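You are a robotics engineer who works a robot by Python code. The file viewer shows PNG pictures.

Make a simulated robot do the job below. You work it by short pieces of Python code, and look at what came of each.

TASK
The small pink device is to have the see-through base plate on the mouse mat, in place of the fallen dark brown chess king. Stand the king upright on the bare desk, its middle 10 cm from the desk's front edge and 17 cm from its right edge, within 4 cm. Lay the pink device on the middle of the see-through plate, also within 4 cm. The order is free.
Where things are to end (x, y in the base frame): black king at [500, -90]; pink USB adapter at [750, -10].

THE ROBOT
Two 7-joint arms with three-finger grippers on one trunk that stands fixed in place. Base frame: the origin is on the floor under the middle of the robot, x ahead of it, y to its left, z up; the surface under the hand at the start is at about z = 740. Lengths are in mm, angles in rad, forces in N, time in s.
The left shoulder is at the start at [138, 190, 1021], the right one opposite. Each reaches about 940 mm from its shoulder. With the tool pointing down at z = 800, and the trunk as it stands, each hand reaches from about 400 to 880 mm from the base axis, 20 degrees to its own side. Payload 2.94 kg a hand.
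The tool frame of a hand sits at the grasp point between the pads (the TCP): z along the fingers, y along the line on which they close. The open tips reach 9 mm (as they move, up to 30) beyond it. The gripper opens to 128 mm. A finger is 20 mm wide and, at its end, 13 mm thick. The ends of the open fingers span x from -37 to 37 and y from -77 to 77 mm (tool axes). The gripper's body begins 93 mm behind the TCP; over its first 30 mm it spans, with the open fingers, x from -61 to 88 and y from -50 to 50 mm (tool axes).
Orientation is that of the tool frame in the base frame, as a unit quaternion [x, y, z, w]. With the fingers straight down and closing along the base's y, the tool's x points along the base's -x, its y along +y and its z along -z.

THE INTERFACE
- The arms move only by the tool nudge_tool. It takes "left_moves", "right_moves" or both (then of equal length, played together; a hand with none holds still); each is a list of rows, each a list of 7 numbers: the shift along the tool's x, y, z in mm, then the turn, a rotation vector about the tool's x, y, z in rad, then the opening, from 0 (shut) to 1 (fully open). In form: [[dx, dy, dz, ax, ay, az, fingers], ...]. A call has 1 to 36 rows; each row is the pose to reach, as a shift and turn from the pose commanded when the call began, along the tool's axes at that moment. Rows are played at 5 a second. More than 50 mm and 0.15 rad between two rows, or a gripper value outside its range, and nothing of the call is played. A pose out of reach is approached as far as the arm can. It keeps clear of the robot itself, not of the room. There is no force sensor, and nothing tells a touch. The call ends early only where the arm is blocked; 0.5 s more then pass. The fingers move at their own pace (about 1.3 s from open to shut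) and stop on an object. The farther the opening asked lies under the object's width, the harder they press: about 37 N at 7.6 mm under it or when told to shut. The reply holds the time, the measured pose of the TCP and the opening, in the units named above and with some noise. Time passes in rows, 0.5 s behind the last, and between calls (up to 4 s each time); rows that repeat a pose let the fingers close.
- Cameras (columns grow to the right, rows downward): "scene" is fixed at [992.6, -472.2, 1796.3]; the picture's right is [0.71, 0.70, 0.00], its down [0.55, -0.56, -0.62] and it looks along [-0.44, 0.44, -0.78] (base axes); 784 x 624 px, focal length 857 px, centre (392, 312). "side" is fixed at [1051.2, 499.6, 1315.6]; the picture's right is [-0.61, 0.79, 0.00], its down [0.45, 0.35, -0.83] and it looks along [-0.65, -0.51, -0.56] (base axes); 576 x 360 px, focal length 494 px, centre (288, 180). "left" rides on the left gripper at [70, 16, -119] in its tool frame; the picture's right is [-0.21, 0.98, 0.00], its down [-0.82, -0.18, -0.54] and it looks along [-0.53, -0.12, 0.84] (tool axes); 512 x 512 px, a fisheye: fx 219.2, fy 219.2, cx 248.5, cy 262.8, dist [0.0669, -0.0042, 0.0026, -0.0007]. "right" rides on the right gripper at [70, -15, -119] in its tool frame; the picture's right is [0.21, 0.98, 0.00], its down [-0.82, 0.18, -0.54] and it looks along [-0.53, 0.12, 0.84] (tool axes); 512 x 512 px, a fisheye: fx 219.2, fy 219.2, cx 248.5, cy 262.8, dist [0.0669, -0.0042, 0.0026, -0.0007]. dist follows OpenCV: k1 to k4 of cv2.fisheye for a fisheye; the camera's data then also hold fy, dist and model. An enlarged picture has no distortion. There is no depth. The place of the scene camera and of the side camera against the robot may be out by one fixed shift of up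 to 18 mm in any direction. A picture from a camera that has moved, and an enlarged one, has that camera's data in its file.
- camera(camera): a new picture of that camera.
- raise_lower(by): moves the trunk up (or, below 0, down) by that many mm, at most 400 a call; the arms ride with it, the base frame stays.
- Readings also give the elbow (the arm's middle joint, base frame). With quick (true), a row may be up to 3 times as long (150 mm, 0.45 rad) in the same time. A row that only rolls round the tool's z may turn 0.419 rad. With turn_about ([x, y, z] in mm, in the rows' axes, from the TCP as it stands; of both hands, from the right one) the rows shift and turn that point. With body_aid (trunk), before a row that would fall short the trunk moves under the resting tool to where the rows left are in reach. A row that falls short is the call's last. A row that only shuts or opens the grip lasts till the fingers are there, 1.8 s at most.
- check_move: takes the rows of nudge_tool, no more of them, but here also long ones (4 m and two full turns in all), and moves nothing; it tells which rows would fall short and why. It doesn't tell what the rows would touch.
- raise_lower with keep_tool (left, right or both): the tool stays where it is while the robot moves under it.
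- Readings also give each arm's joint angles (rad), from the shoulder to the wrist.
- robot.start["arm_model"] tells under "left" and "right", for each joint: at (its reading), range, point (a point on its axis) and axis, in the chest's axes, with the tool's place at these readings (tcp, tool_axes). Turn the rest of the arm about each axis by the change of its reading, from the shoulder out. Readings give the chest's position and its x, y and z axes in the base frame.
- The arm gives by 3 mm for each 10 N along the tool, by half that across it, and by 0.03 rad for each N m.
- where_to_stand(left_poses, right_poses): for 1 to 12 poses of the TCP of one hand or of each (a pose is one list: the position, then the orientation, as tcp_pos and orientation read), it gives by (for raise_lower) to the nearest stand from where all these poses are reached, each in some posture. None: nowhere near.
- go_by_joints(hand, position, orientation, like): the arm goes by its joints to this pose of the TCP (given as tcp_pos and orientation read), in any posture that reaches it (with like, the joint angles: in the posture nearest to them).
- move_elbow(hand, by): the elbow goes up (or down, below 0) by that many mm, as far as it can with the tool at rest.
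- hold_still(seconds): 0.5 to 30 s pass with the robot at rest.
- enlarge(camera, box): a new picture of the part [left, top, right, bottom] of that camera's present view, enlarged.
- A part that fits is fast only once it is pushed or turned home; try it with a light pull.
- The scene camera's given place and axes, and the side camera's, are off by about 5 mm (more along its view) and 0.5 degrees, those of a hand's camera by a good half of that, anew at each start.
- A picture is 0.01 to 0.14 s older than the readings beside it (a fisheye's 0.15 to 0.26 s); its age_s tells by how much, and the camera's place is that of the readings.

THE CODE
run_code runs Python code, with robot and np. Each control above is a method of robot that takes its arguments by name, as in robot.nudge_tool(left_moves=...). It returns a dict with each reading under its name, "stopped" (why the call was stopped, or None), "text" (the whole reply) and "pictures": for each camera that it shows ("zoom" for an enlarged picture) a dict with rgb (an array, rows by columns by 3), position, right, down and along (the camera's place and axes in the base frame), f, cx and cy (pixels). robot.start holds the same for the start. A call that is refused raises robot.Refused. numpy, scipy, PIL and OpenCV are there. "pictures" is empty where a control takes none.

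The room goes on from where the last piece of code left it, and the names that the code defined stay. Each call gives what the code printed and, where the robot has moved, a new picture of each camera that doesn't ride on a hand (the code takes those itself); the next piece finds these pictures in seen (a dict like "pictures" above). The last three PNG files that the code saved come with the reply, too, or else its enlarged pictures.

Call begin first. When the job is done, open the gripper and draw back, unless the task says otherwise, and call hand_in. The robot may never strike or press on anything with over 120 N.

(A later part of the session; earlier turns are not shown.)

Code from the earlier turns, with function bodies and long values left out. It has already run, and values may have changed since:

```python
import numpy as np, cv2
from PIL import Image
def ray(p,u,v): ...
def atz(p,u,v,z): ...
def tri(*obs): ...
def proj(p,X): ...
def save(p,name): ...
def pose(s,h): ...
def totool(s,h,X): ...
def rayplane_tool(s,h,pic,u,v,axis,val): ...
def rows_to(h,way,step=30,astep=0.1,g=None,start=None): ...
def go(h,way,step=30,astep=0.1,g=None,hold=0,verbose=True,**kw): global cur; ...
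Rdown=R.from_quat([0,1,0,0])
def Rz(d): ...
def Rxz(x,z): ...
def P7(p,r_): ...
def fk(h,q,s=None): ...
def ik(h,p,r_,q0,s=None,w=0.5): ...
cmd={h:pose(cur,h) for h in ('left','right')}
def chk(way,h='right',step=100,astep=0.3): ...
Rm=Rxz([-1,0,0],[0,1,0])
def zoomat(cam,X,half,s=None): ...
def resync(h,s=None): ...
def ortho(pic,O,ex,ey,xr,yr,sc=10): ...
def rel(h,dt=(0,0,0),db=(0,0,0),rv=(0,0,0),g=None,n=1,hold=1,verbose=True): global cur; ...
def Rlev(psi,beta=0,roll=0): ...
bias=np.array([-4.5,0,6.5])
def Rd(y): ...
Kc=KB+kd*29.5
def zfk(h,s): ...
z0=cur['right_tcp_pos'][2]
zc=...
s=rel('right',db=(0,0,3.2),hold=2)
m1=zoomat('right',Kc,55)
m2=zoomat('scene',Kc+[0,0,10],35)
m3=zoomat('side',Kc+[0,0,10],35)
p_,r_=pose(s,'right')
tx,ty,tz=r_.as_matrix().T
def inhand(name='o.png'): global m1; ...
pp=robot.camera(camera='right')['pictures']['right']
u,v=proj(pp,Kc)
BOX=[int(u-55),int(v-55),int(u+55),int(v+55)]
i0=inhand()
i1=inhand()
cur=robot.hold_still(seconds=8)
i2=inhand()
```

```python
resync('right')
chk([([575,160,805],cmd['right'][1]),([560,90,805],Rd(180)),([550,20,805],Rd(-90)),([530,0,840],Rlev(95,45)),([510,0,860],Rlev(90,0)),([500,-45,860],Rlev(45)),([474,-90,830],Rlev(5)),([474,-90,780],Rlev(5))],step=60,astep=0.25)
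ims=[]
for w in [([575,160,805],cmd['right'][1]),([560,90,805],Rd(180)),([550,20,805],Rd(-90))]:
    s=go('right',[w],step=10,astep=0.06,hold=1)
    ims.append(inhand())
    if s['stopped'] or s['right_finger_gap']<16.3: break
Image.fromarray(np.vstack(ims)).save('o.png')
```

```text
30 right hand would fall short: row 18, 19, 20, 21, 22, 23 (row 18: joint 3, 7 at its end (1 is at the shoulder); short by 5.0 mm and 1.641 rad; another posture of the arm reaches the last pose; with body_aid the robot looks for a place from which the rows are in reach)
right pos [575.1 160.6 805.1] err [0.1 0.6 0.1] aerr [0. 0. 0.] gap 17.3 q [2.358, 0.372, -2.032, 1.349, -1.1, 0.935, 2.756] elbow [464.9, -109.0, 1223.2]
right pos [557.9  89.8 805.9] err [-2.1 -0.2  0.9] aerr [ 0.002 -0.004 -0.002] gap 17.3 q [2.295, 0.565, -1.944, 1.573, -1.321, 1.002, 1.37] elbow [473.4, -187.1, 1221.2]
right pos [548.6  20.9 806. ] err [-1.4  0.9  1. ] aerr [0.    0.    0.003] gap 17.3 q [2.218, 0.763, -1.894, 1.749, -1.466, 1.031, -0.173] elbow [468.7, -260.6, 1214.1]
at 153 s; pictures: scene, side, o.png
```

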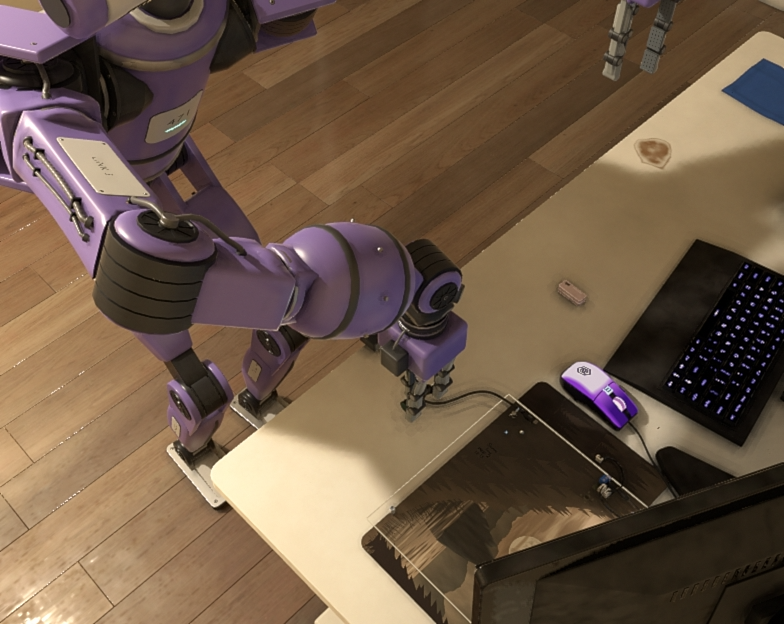

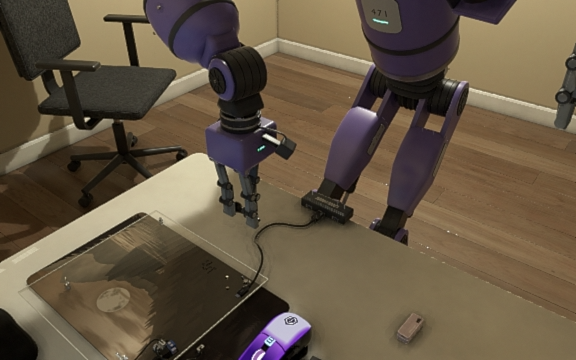

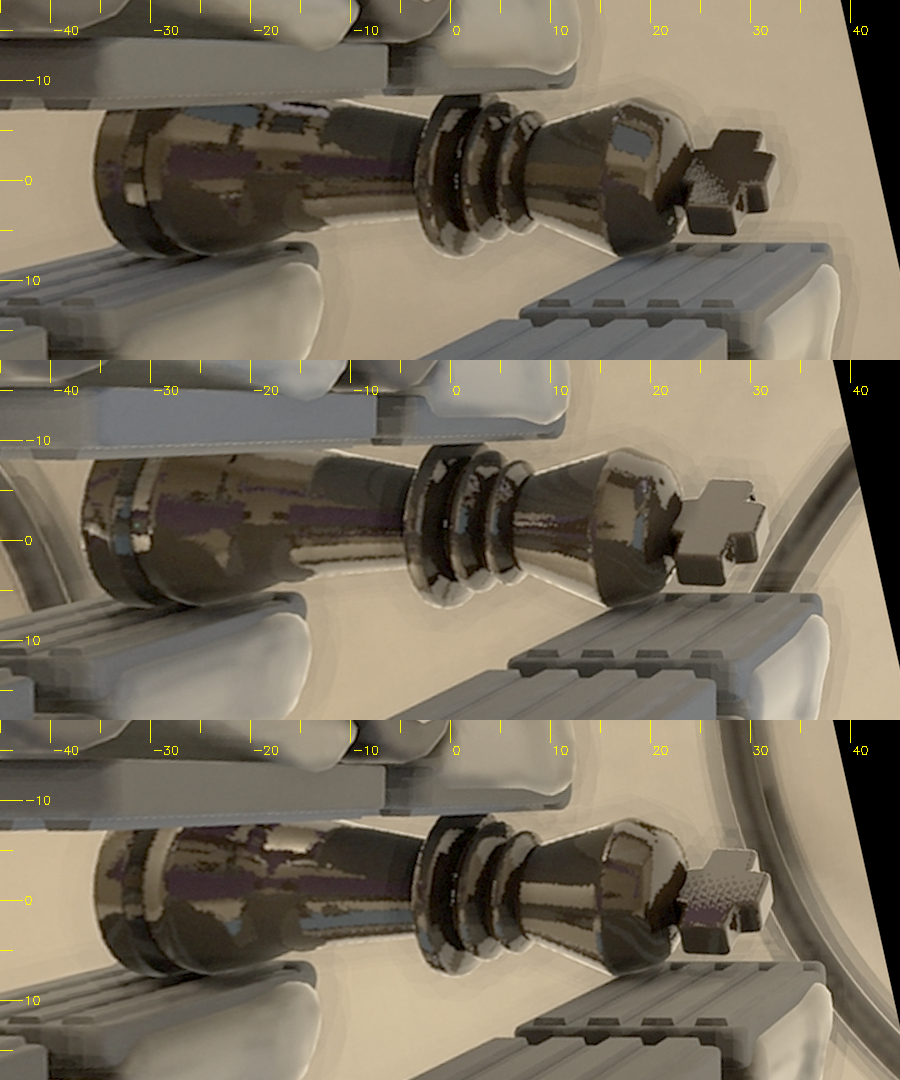

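```python
cur=robot.move_elbow(hand='right',by=-150);print(cur['right_tcp_pos'],cur['right_joint angles'],cur['right_elbow'],cur['right_finger_gap'],cur['stopped'])
resync('right')
for name,rt in [('A',[([530,0,840],Rlev(95,45)),([510,0,860],Rlev(90,0)),([500,-45,860],Rlev(45))]),
           ('B',[([530,0,840],Rlev(105,45)),([510,0,860],Rlev(100,0)),([500,-45,860],Rlev(45))]),
           ('C',[([530,-20,840],Rlev(80,45)),([510,-20,860],Rlev(75,0)),([500,-45,860],Rlev(45))])]:
    print(name,end=' ')
    chk(rt+[([474,-90,830],Rlev(5)),([474,-90,780],Rlev(5))],step=40,astep=0.11)
```

```text
[549.4, 18.4, 805.4] [1.77, 0.773, -1.278, 1.752, -1.791, 1.501, -0.195] [453.0, -300.0, 1075.2] 17.3 None
A 33 every row is in reach
B 34 every row is in reach
C 30 every row is in reach
at 155 s; pictures: scene, side
```

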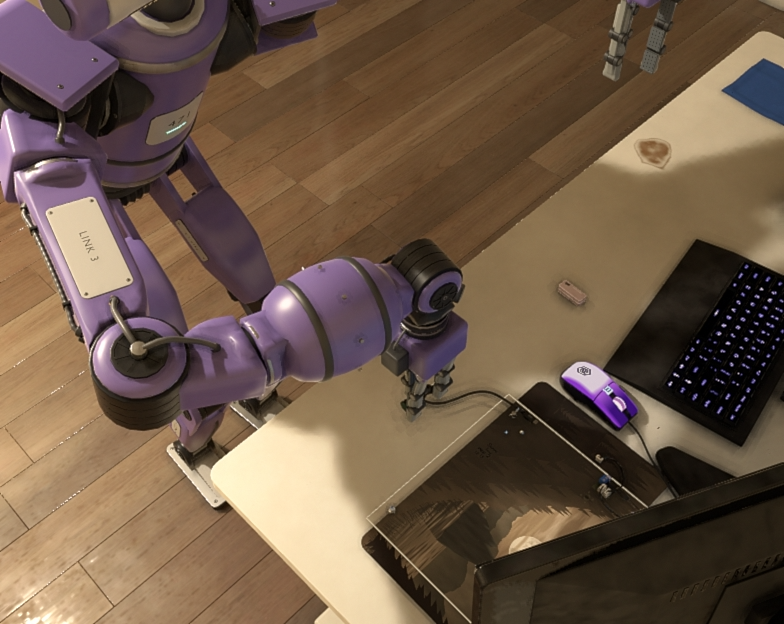

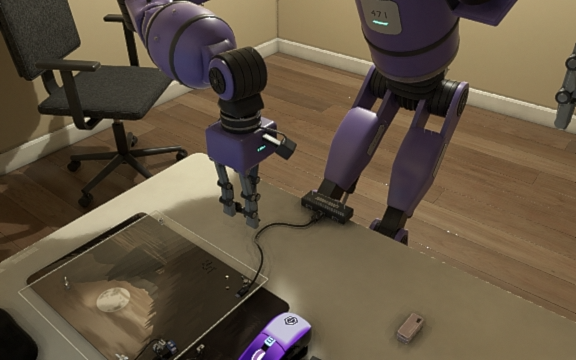

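```python
ims=[]
for w in [([530,-20,815],Rlev(92,60)),([520,-30,830],Rlev(92,30)),([510,-30,850],Rlev(90,5))]:
    s=go('right',[w],step=10,astep=0.04,hold=1)
    ims.append(inhand())
    if s['stopped'] or s['right_finger_gap']<16.3: break
Image.fromarray(np.vstack(ims)).save('o.png')
m3=zoomat('side',np.array(cur['right_tcp_pos']),45);save(m3,'m3.png')
```

```text
right pos [529.9 -18.4 816.4] err [-0.1  1.6  1.4] aerr [ 0.003 -0.001 -0.008] gap 17.3 q [1.457, 1.103, -1.045, 1.943, -1.599, 1.054, -0.543] elbow [368.6, -429.7, 1050.9]
right pos [520.2 -28.9 831.5] err [0.2 1.1 1.5] aerr [ 0.003 -0.003 -0.003] gap 17.3 q [1.068, 1.143, -0.752, 1.869, -1.094, 0.815, -1.157] elbow [294.0, -471.7, 993.8]
right pos [510.7 -27.8 850.4] err [0.7 2.2 0.4] aerr [0.011 0.    0.001] gap 17.3 q [0.794, 0.941, -0.485, 1.747, -0.744, 0.923, -1.578] elbow [232.0, -451.2, 913.7]
at 164 s; pictures: scene, side, o.png, m3.png
```

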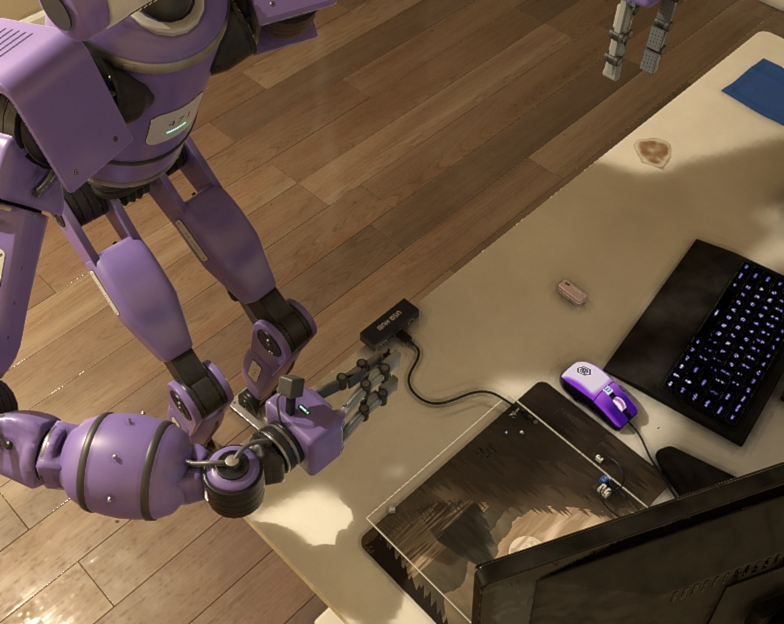

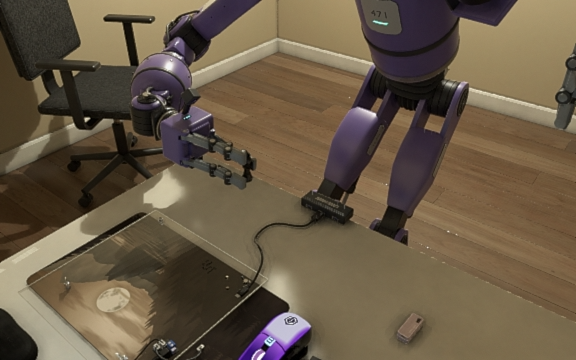

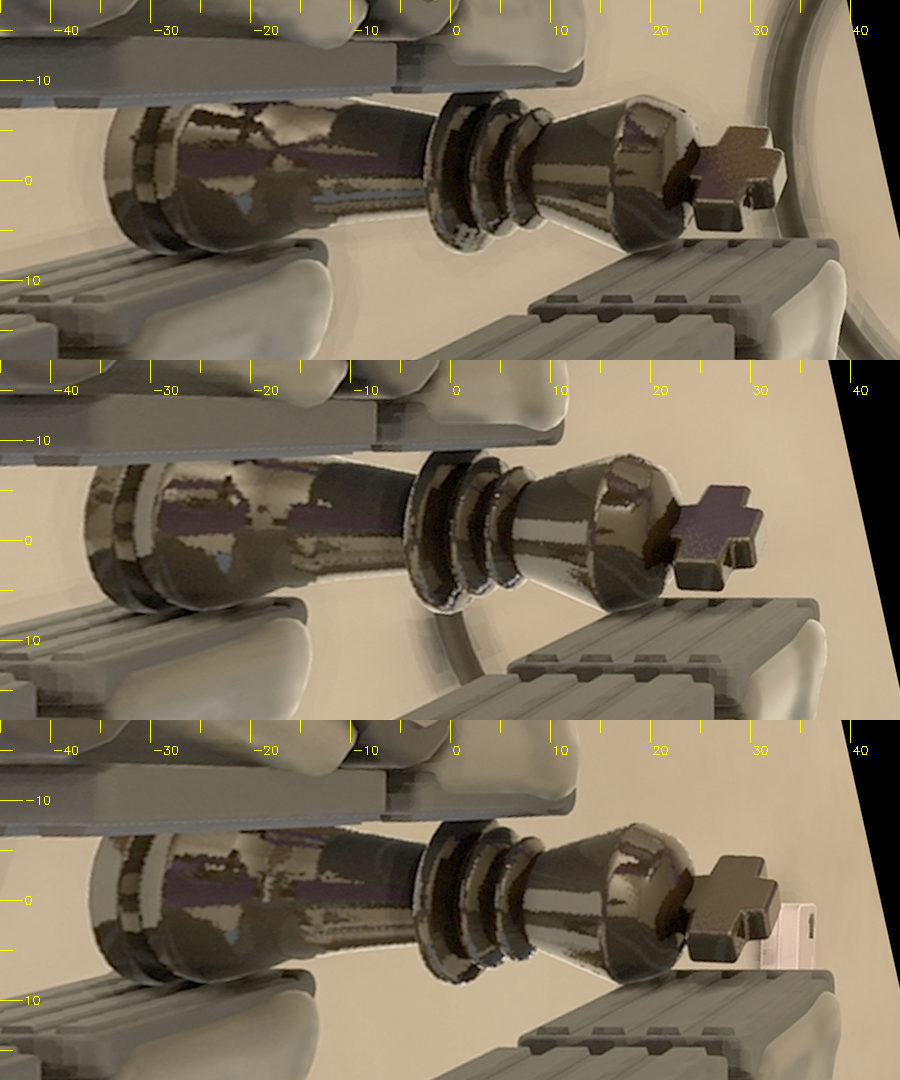

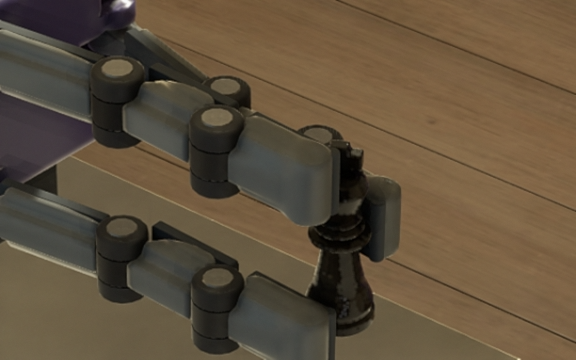

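```python
resync('right')
Rp=Rlev(5,0,-2)
chk([([500,-55,850],Rlev(45,2)),([476,-92,830],Rp),([476,-92,780],Rp)],step=20,astep=0.06)
for w in [([500,-55,850],Rlev(45,2)),([476,-92,830],Rp)]:
    s=go('right',[w],step=10,astep=0.04,hold=1)
    if s['stopped'] or s['right_finger_gap']<16.3: break
else:
    resync('right')
    s=go('right',[([476,-92,790],Rp)],step=6,hold=2)
Kw=np.array(cur['right_tcp_pos'])+pose(cur,'right')[1].apply([0,0,21])
m2=zoomat('scene',Kw,30)
m3=zoomat('side',Kw,40)
m1=robot.enlarge(camera='right',box=BOX)['pictures']['zoom']
```

```text
29 every row is in reach
right pos [499.8 -55.6 850.4] err [-0.2 -0.6  0.4] aerr [-0.002  0.001  0.002] gap 17.3 q [0.386, 0.923, -0.473, 2.21, -0.918, -0.093, -1.581] elbow [103.0, -471.3, 890.7]
right pos [474.9 -92.4 828.9] err [-1.1 -0.4 -1.1] aerr [-0.005 -0.     0.004] gap 17.3 q [0.182, 0.469, -0.569, 2.265, -1.271, -0.698, -1.812] elbow [-6.4, -342.9, 815.3]
right pos [475.9 -92.4 791.8] err [-0.1 -0.4  1.8] aerr [ 0.     0.004 -0.002] gap 17.3 q [0.175, 0.454, -0.572, 2.145, -1.431, -0.663, -1.634] elbow [-11.7, -340.6, 812.6]
at 175 s; pictures: scene, side, 238_zoom.png, 240_zoom.png, 241_zoom.png
```

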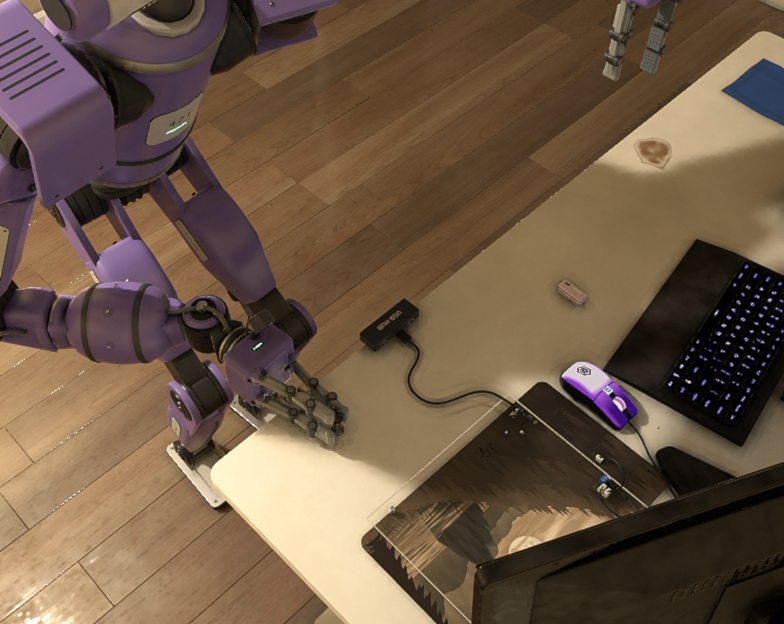

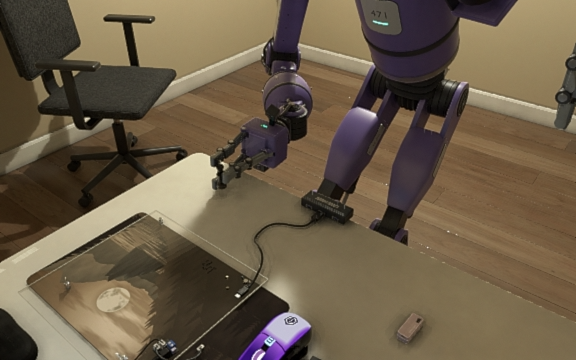

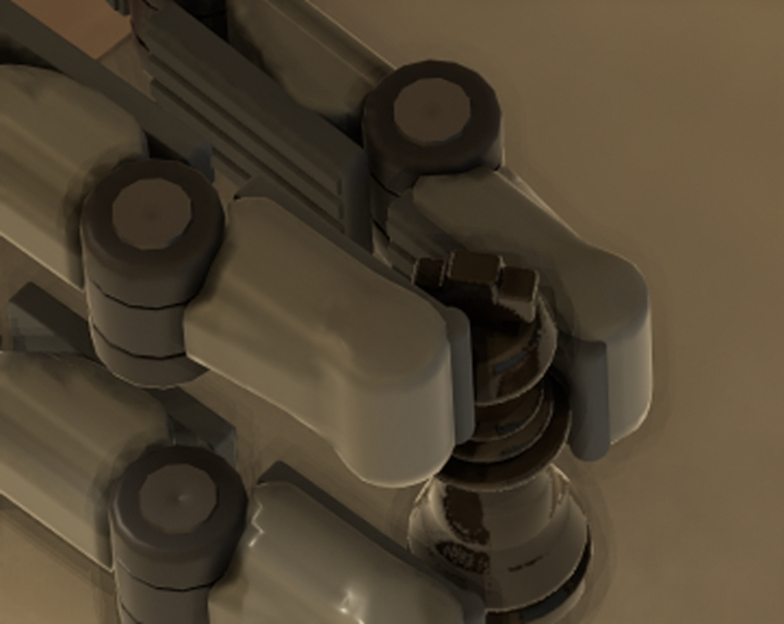

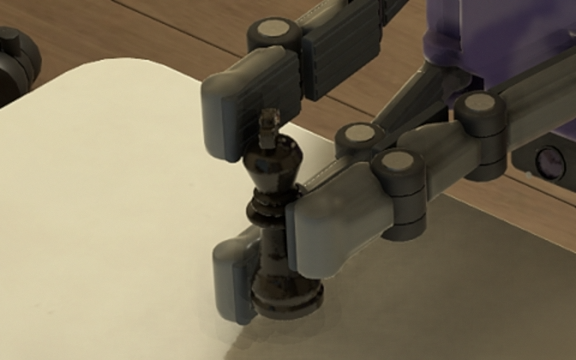

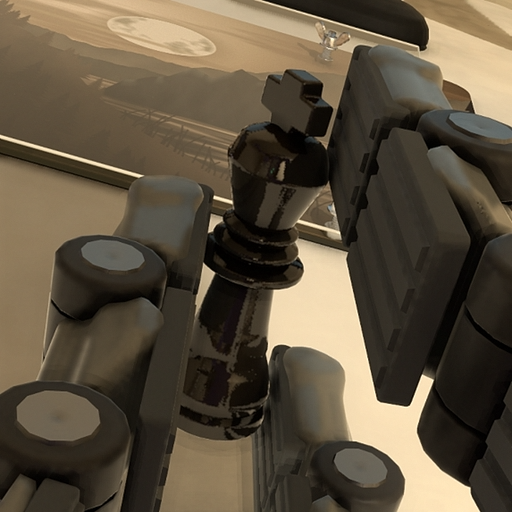

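```python
T=tri((m2,476,266),(m3,269,113));B=tri((m2,500,538),(m3,287,296));print(T,B);dv=T[0]-B[0];print(dv,np.degrees(dv[:2]/dv[2]))
zc=790.3
rel('right',db=(0,0,-9),n=4,hold=2);zc-=9
for i in range(5):
    s=rel('right',db=(0,0,-1.0),hold=1);zc-=1.0
    print('   nominal',round(zc,1),zfk('right',s).round(1),s['right_joint angles'])
    if s['stopped']: break
m2=zoomat('scene',Kw-[0,0,25],40)
m3=zoomat('side',Kw-[0,0,20],40)
```

```text
(array([507. , -89.1, 817.4]), [2.9, 2.9]) (array([506.2, -88.5, 759.4]), [2.0, 2.0])
[ 0.8 -0.6 58. ] [ 0.79028661 -0.59271496]
[476.  -91.3 783.3] moved [ 0.1  1.1 -8.5] asked [-0.  0. -9.] rot [-0.0057  0.0013 -0.0001] gap 17.3 None
[476.1 -94.5 782. ] moved [ 0.1 -3.2 -1.3] asked [ 0.  0. -1.] rot [ 0.0014 -0.     -0.0014] gap 17.3 None
   nominal 780.3 [476.  -92.4 782.1] [0.178, 0.452, -0.576, 2.114, -1.471, -0.663, -1.587]
[476.9 -92.2 781.2] moved [ 0.8  2.3 -0.8] asked [ 0.  0. -1.] rot [0. 0. 0.] gap 17.3 None
   nominal 779.3 [476.  -92.7 780.9] [0.178, 0.452, -0.576, 2.11, -1.477, -0.663, -1.581]
[475.3 -94.  779.2] moved [-1.6 -1.8 -2. ] asked [ 0.  0. -1.] rot [0. 0. 0.] gap 17.3 None
   nominal 778.3 [476.7 -92.6 780.5] [0.18, 0.452, -0.576, 2.107, -1.48, -0.663, -1.576]
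[477.4 -94.4 778.2] moved [ 2.1 -0.4 -1. ] asked [ 0.  0. -1.] rot [0.0028 0.0002 0.0028] gap 17.3 None
   nominal 777.3 [476.2 -92.  778.8] [0.18, 0.452, -0.578, 2.103, -1.484, -0.663, -1.571]
[476.6 -91.9 777.5] moved [-0.8  2.5 -0.7] asked [ 0.  0. -1.] rot [0. 0. 0.] gap 17.3 None
   nominal 776.3 [476.2 -92.3 777.6] [0.18, 0.452, -0.578, 2.1, -1.487, -0.663, -1.566]
at 179 s; pictures: scene, side, 250_zoom.png, 252_zoom.png
```

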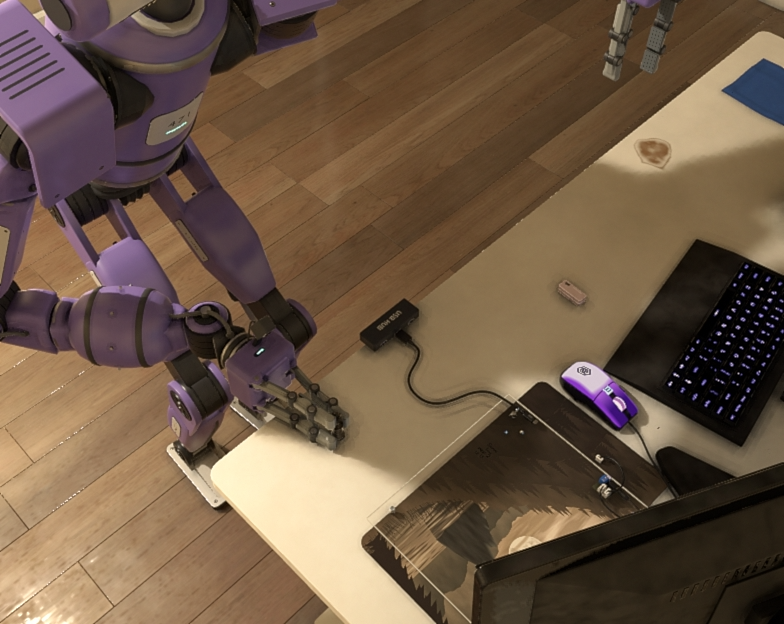

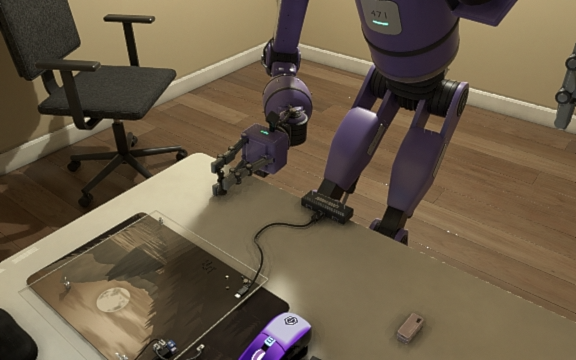

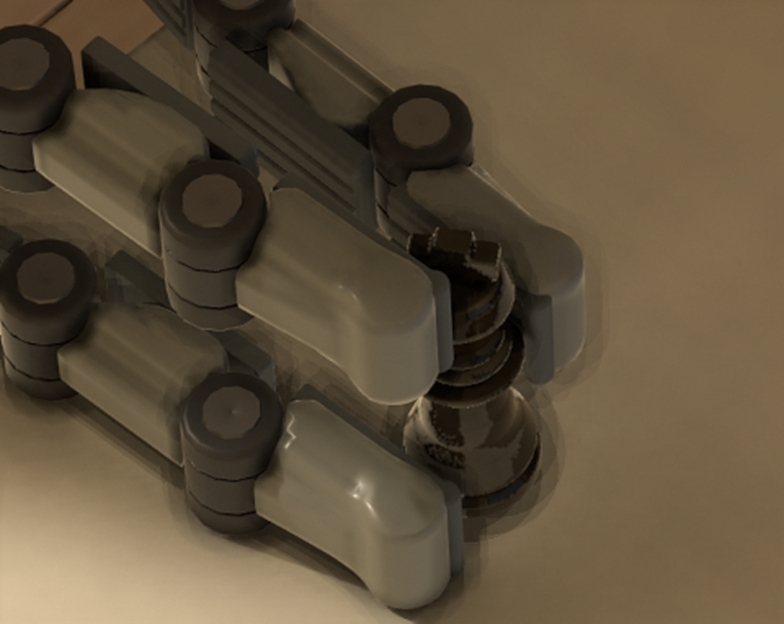

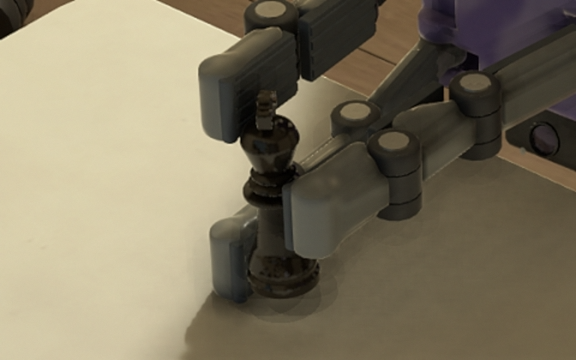

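```python
rel('right',g=16.2/128,hold=3)
rel('right',g=22/128,hold=5)
m2=zoomat('scene',Kw-[0,0,25],40)
m3=zoomat('side',Kw-[0,0,20],40)
m1=robot.enlarge(camera='right',box=BOX)['pictures']['zoom']
```

```text
[476.6 -91.9 777.5] moved [0. 0. 0.] asked [0. 0. 0.] rot [ 0.     -0.0001 -0.0028] gap 16.3 None
[476.6 -91.9 777.5] moved [0. 0. 0.] asked [0. 0. 0.] rot [0. 0. 0.] gap 22.0 None
at 182 s; pictures: scene, side, 257_zoom.png, 259_zoom.png, 260_zoom.png
```

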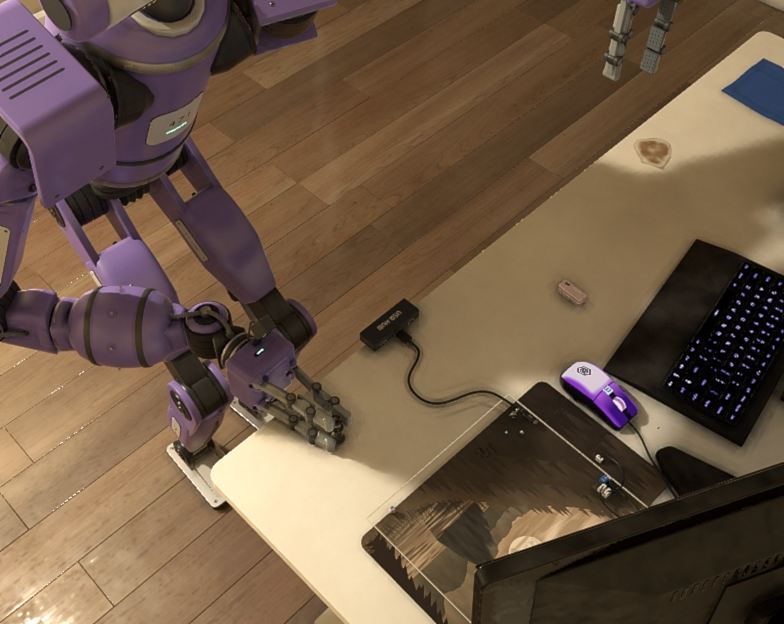

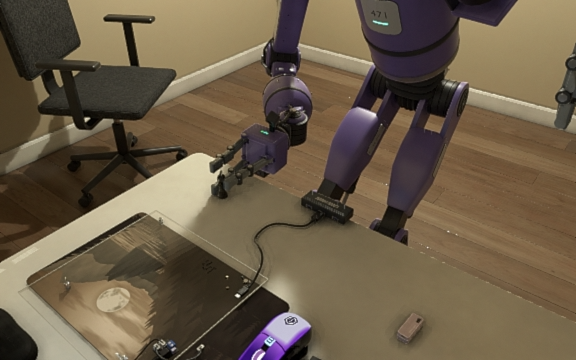

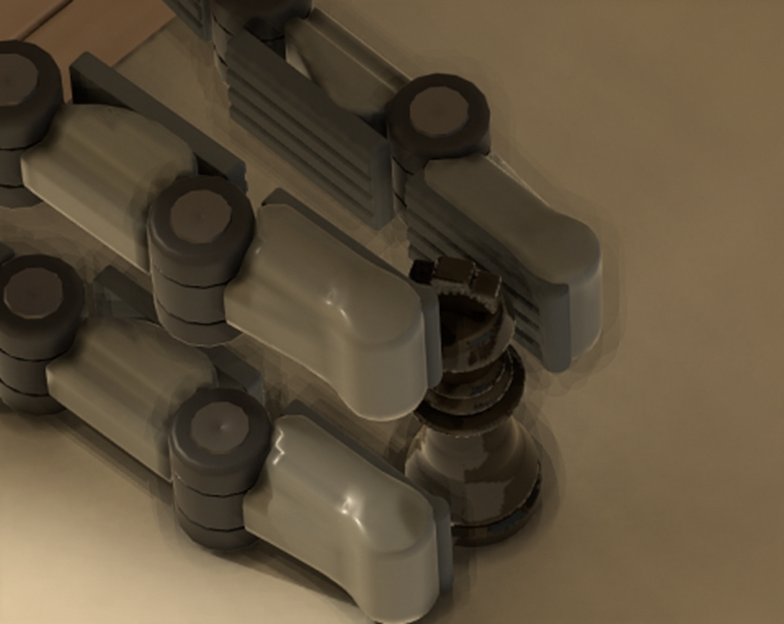

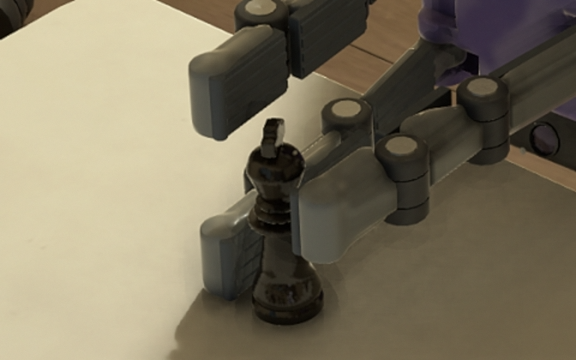

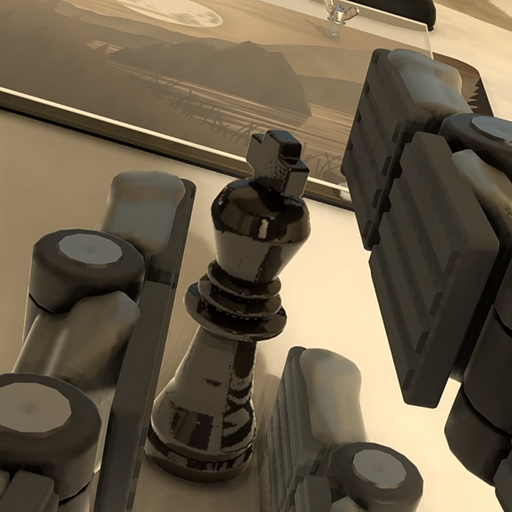

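```python
rel('right',g=0.55,hold=2)
rel('right',dt=(0,0,-8),db=(0,0,25),n=3,hold=0)
rel('right',db=(0,0,75),n=4,hold=1)
resync('right')
chk([([440,-330,900],Rlev(5))])
s=go('right',[([450,-330,910],Rlev(5))],step=25,hold=1)
m2=zoomat('scene',[498,-90,765],40)
m3=zoomat('side',[498,-90,765],40)
```

```text
[476.6 -91.9 777.5] moved [0. 0. 0.] asked [0. 0. 0.] rot [0. 0. 0.] gap 70.9 None
[467.4 -94.4 802.9] moved [-9.2 -2.5 25.4] asked [-8.  -0.7 25. ] rot [ 0.0001 -0.0014  0.    ] gap 70.9 None
[470.1 -93.9 876.3] moved [ 2.7  0.5 73.4] asked [ 0. -0. 75.] rot [-0.0014 -0.0028  0.0015] gap 70.9 None
3 every row is in reach
right pos [ 447.2 -328.8  910.2] err [-2.8  1.2  0.2] aerr [-0.004 -0.001  0.001] gap 70.9 q [-0.278, 0.78, 0.182, 2.414, -1.107, -0.312, -1.321] elbow [-105.0, -458.3, 961.0]
at 189 s; pictures: scene, side, 269_zoom.png, 271_zoom.png
```

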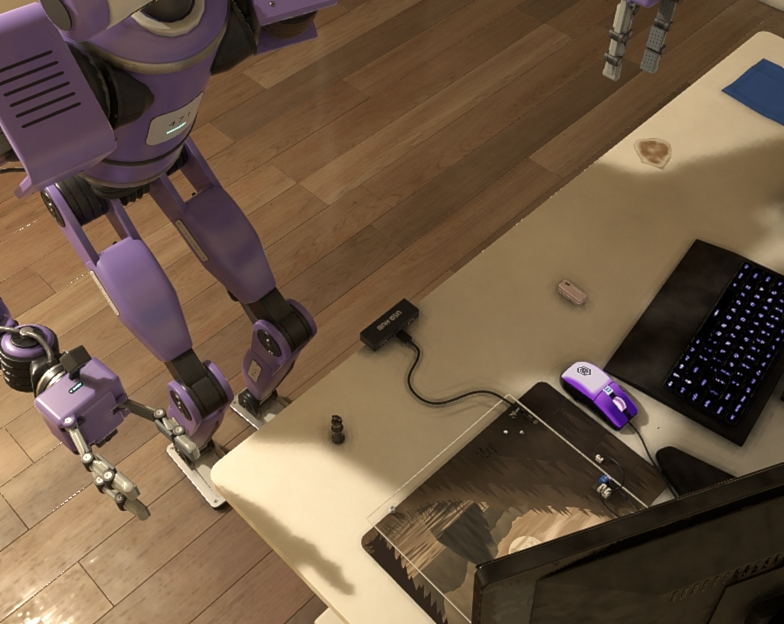

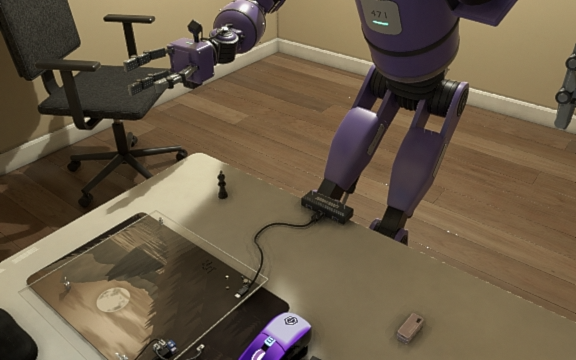

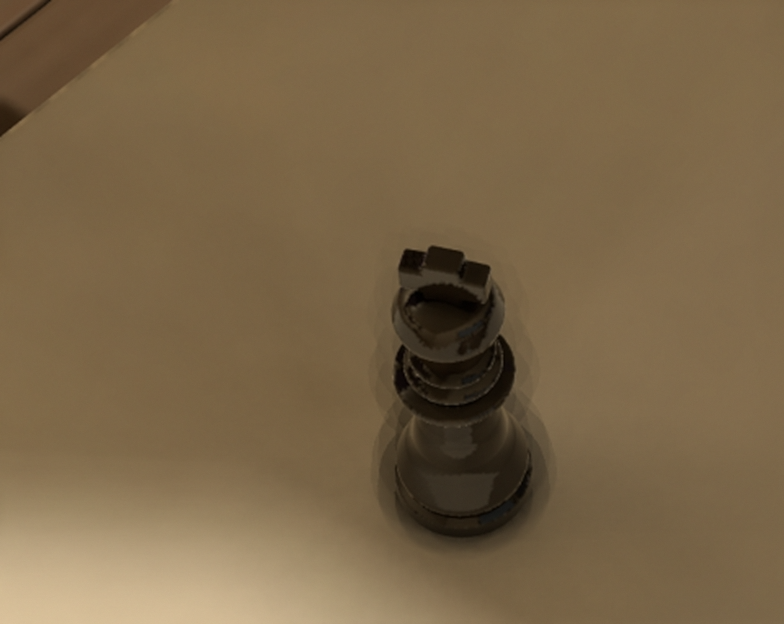

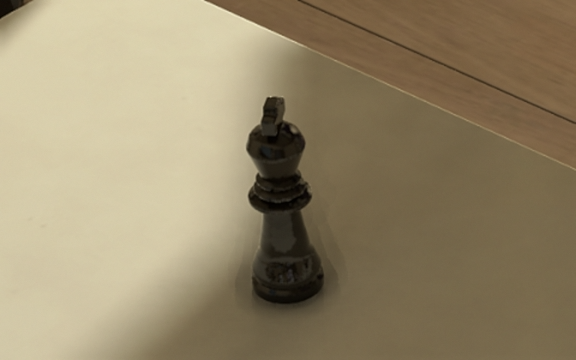

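```python
print('king',tri((m2,445,257),(m3,272,103))[0]+bias,tri((m2,464,465),(m3,288,276))[0]+bias)
for yw in (-4,-25):
    print(robot.where_to_stand(left_poses=[P7([575,353,770],Rd(-4)),P7([575,353,830],Rd(-4)),P7([750,-10,830],Rd(yw)),P7([750,-10,780],Rd(yw))])['text'])
resync('right')
rt=[([560,-330,1000],Rlev(20)),([560,-220,1050],Rlev(80,10)),([560,-260,1080],Rm),([560,-330,1120],Rdown)]
chk(rt,step=50,astep=0.15)
```

```text
king [501.8 -88.2 800.2] [501.7 -88.4 743.1]
by: -200.0
by: -200.0
33 every row is in reach
at 189 s; pictures: scene, side
```

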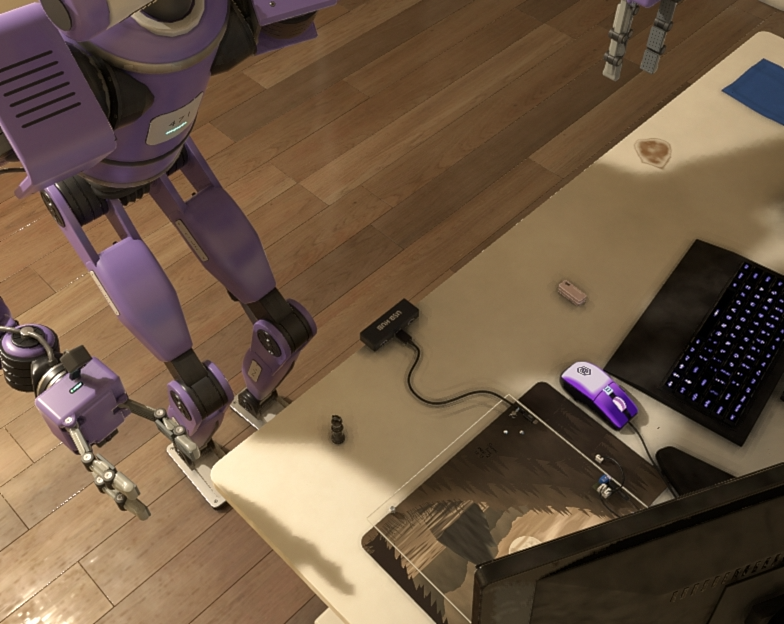

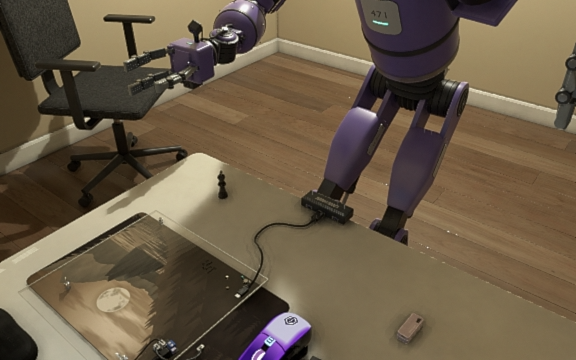

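```python
for w in rt:
    s=go('right',[w],step=25,astep=0.1)
    if s['stopped']: break
else:
    cur=robot.raise_lower(by=-200);print(cur['text'])
    resync('left');resync('right')
    chk([([575,353,860],Rd(-4)),([575,353,770],Rd(-4)),([575,353,830],Rd(-4)),([750,-10,830],Rd(-4)),([750,-10,780],Rd(-4))],h='left',step=40,astep=0.14)
```

```text
right pos [ 558.2 -330.9 1001.5] err [-1.8 -0.9  1.5] aerr [0.005 0.002 0.001] gap 70.9 q [-0.082, 1.204, 0.356, 2.239, -0.799, -0.143, -1.175] elbow [25.1, -546.2, 1030.0]
right pos [ 559.2 -221.2 1050.5] err [-0.8 -1.2  0.5] aerr [ 0.    -0.003 -0.003] gap 70.9 q [0.658, 1.309, 0.077, 1.749, -0.583, 1.126, -1.25] elbow [195.1, -531.5, 1030.8]
right pos [ 561.  -259.8 1080.8] err [1.  0.2 0.8] aerr [ 0.    -0.001  0.001] gap 70.9 q [0.88, 0.93, 0.342, 1.499, -0.775, 1.63, -2.632] elbow [256.7, -457.7, 937.9]
right pos [ 559.4 -330.6 1121.5] err [-0.6 -0.6  1.5] aerr [ 0.    -0.004 -0.004] gap 70.9 q [1.857, 1.55, -0.777, 1.688, -1.354, 1.984, -2.475] elbow [297.8, -496.2, 1219.0]
t: 203.9
left_tcp_pos: [501.5, 470.2, 905.4]
left_orientation: [0.0, 1.0, -0.001, -0.002]
left_finger_gap: 38.0
left_joint angles: [1.337, 2.278, -0.571, 1.775, -1.011, 1.559, -2.965]
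left_elbow: [162.8, 502.0, 1133.6]
right_tcp_pos: [560.6, -331.4, 921.4]
right_orientation: [0.0, 1.0, 0.001, -0.001]
right_finger_gap: 70.9
right_joint angles: [1.876, 1.672, -0.593, 1.831, -1.293, 2.005, -2.402]
right_elbow: [315.3, -510.1, 1007.9]
trunk travel left (down, up): [-157.0, 390.0]
chest position: [110.9, -0.3, 956.0]
chest axes: [[0.7429, 0.0, -0.6695], [0.0, 1.0, 0.0], [0.6695, 0.0, 0.7429]]
22 every row is in reach
at 205 s; pictures: scene, side
```

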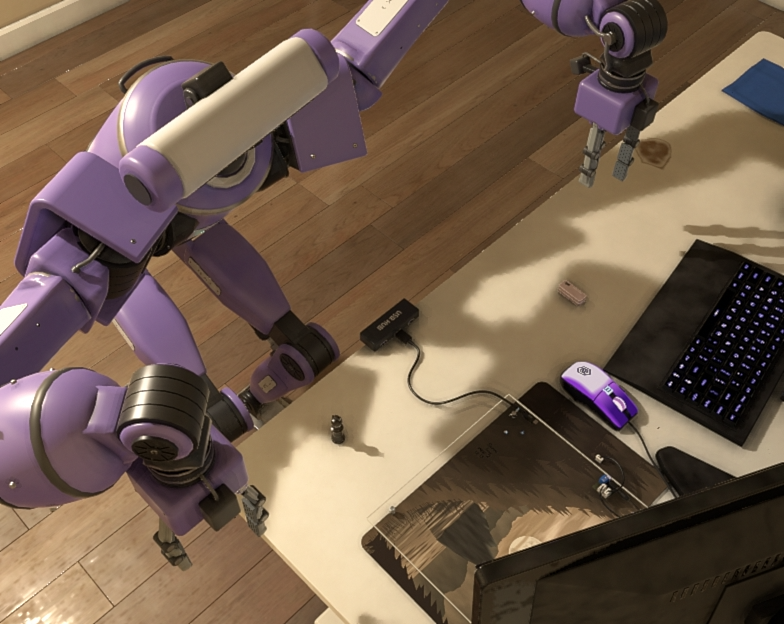

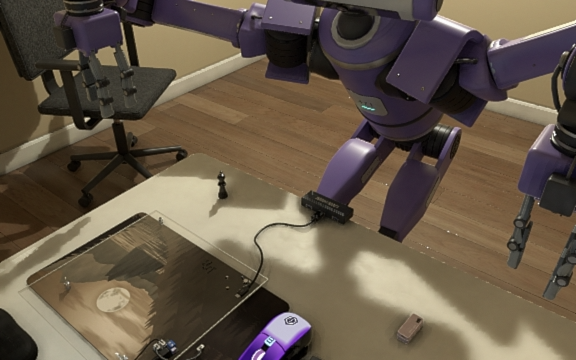

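```python
D0=np.array([578,353,750.])
s=go('left',[([640,345,850],Rd(-3))],g=0.5,hold=3)
p1=zoomat('left',D0,40)
resync('left')
s=go('left',[([578,353,830],Rd(-3))],hold=3)
p2=zoomat('left',D0,45)
```

```text
left pos [638.1 345.7 853.7] err [-1.9  0.7  3.7] aerr [ 0.002 -0.002 -0.004] gap 63.8 q [1.864, 1.548, -0.723, 1.637, -1.477, 1.902, -2.602] elbow [358.2, 500.6, 978.3]
left pos [577.8 354.  830.6] err [-0.2  1.   0.6] aerr [ 0.002 -0.004  0.004] gap 63.8 q [1.7, 1.747, -0.684, 1.861, -1.36, 1.749, -2.564] elbow [292.5, 523.7, 995.4]
at 209 s; pictures: scene, side, 289_zoom.png, 293_zoom.png
```

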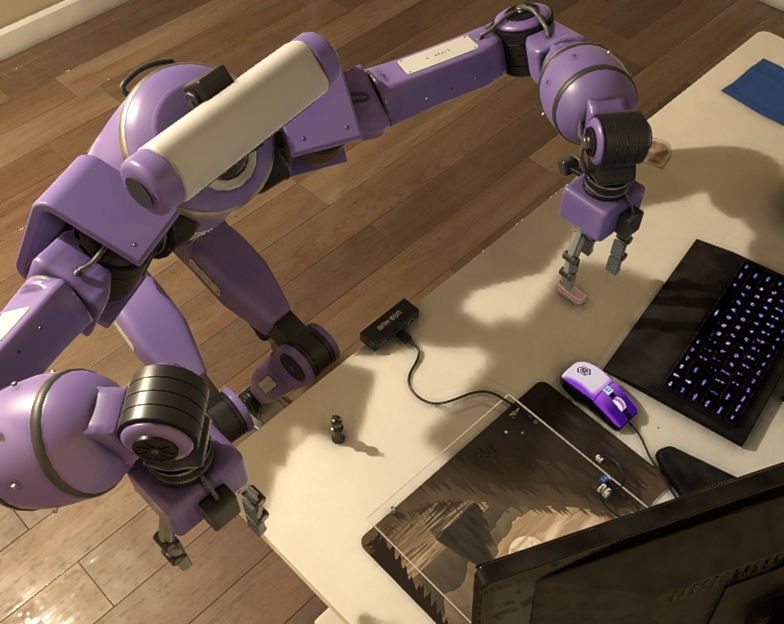

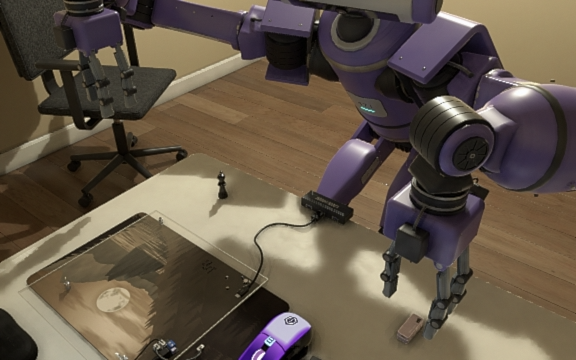

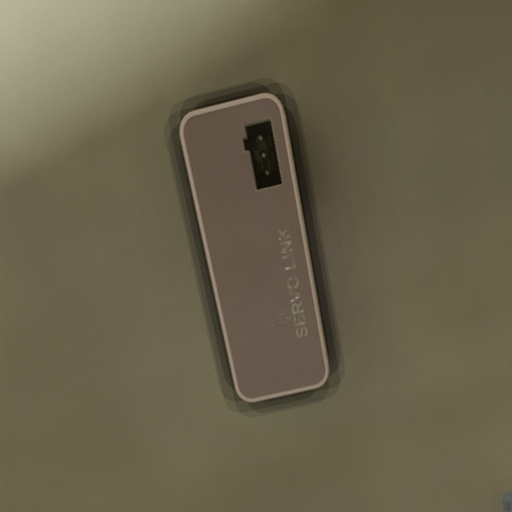

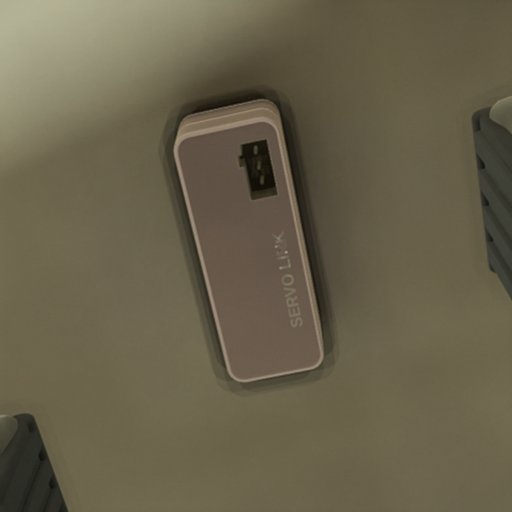

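```python
for u1,u2 in [((244,125),(240,143)),((270,120),(266,139)),((282,184),(278,195)),((257,190),(252,200)),((301,337),(297,326))]:
    print(tri((p1,*u1),(p2,*u2)))
Image.fromarray(np.vstack([ortho(p,[578,353,754],[1,0,0],[0,1,0],(-40,40),(-18,18)) for p in (p1,p2)])).save('o.png')
```

```text
(array([554.4, 356.5, 753.8]), [0.4, 0.4])
(array([554.9, 360.8, 754. ]), [0.5, 0.5])
(array([563.9, 360.4, 754.9]), [0.5, 0.5])
(array([563.6, 356. , 754.7]), [0.5, 0.5])
(array([587. , 357.5, 755.2]), [0.4, 0.4])
at 209 s; pictures: o.png
```

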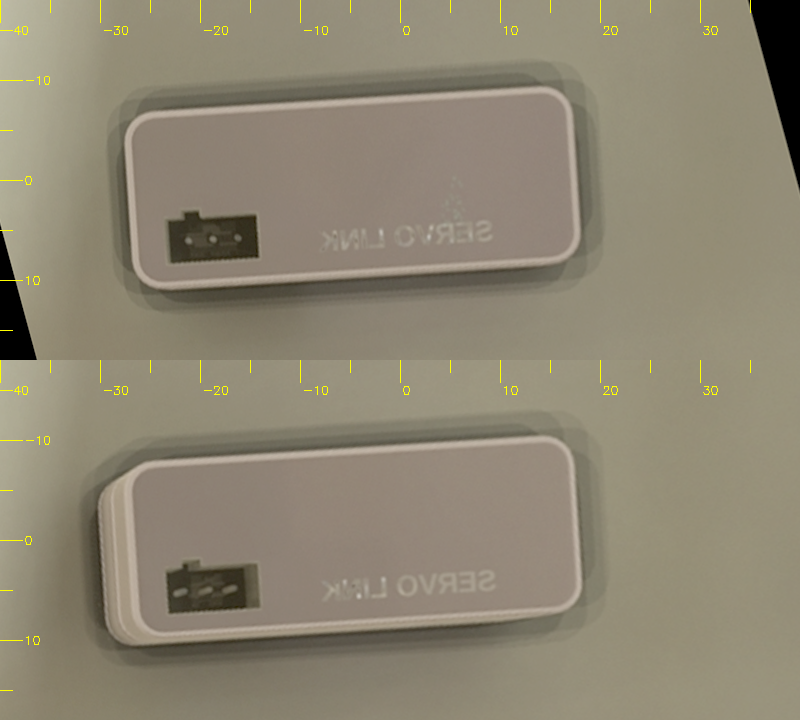

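```python
D0=np.array([573.3,353.2,754.5]);Rq=Rd(-3.8)
resync('left')
s=go('left',[([573.3,353.2,786],Rq)],step=12,g=32/128,hold=3)
pp=robot.camera(camera='left')['pictures']['left'];u,v=proj(pp,D0);BOXL=[int(u-60),int(v-60),int(u+60),int(v+60)]
def lview(zs):
    global p3
    p3=robot.enlarge(camera='left',box=BOXL)['pictures']['zoom']
    p_,r_=pose(cur,'left');tx,ty,tz=r_.as_matrix().T
    # use the camera's own given place so that reading noise cancels
    o=np.array(p3['position'])-r_.apply([70,16,-119])
    return np.vstack([ortho(p3,o+tz*zz,tx,ty,(-45,45),(-24,24)) for zz in zs])
zt=cur['left_tcp_pos'][2]-754.5
Image.fromarray(lview([29,zt])).save('o.png');print(zt)
m2=zoomat('scene',D0,35);m3=zoomat('side',D0,45);save(m2,'m2.png');save(m3,'m3.png')
```

```text
left pos [572.9 352.4 784.7] err [-0.4 -0.8 -1.3] aerr [ 0.002 -0.004 -0.   ] gap 32.2 q [1.604, 1.77, -0.712, 1.916, -1.388, 1.627, -2.566] elbow [287.2, 527.3, 998.3]
30.200000000000045
at 211 s; pictures: scene, side, o.png, m2.png, m3.png
```

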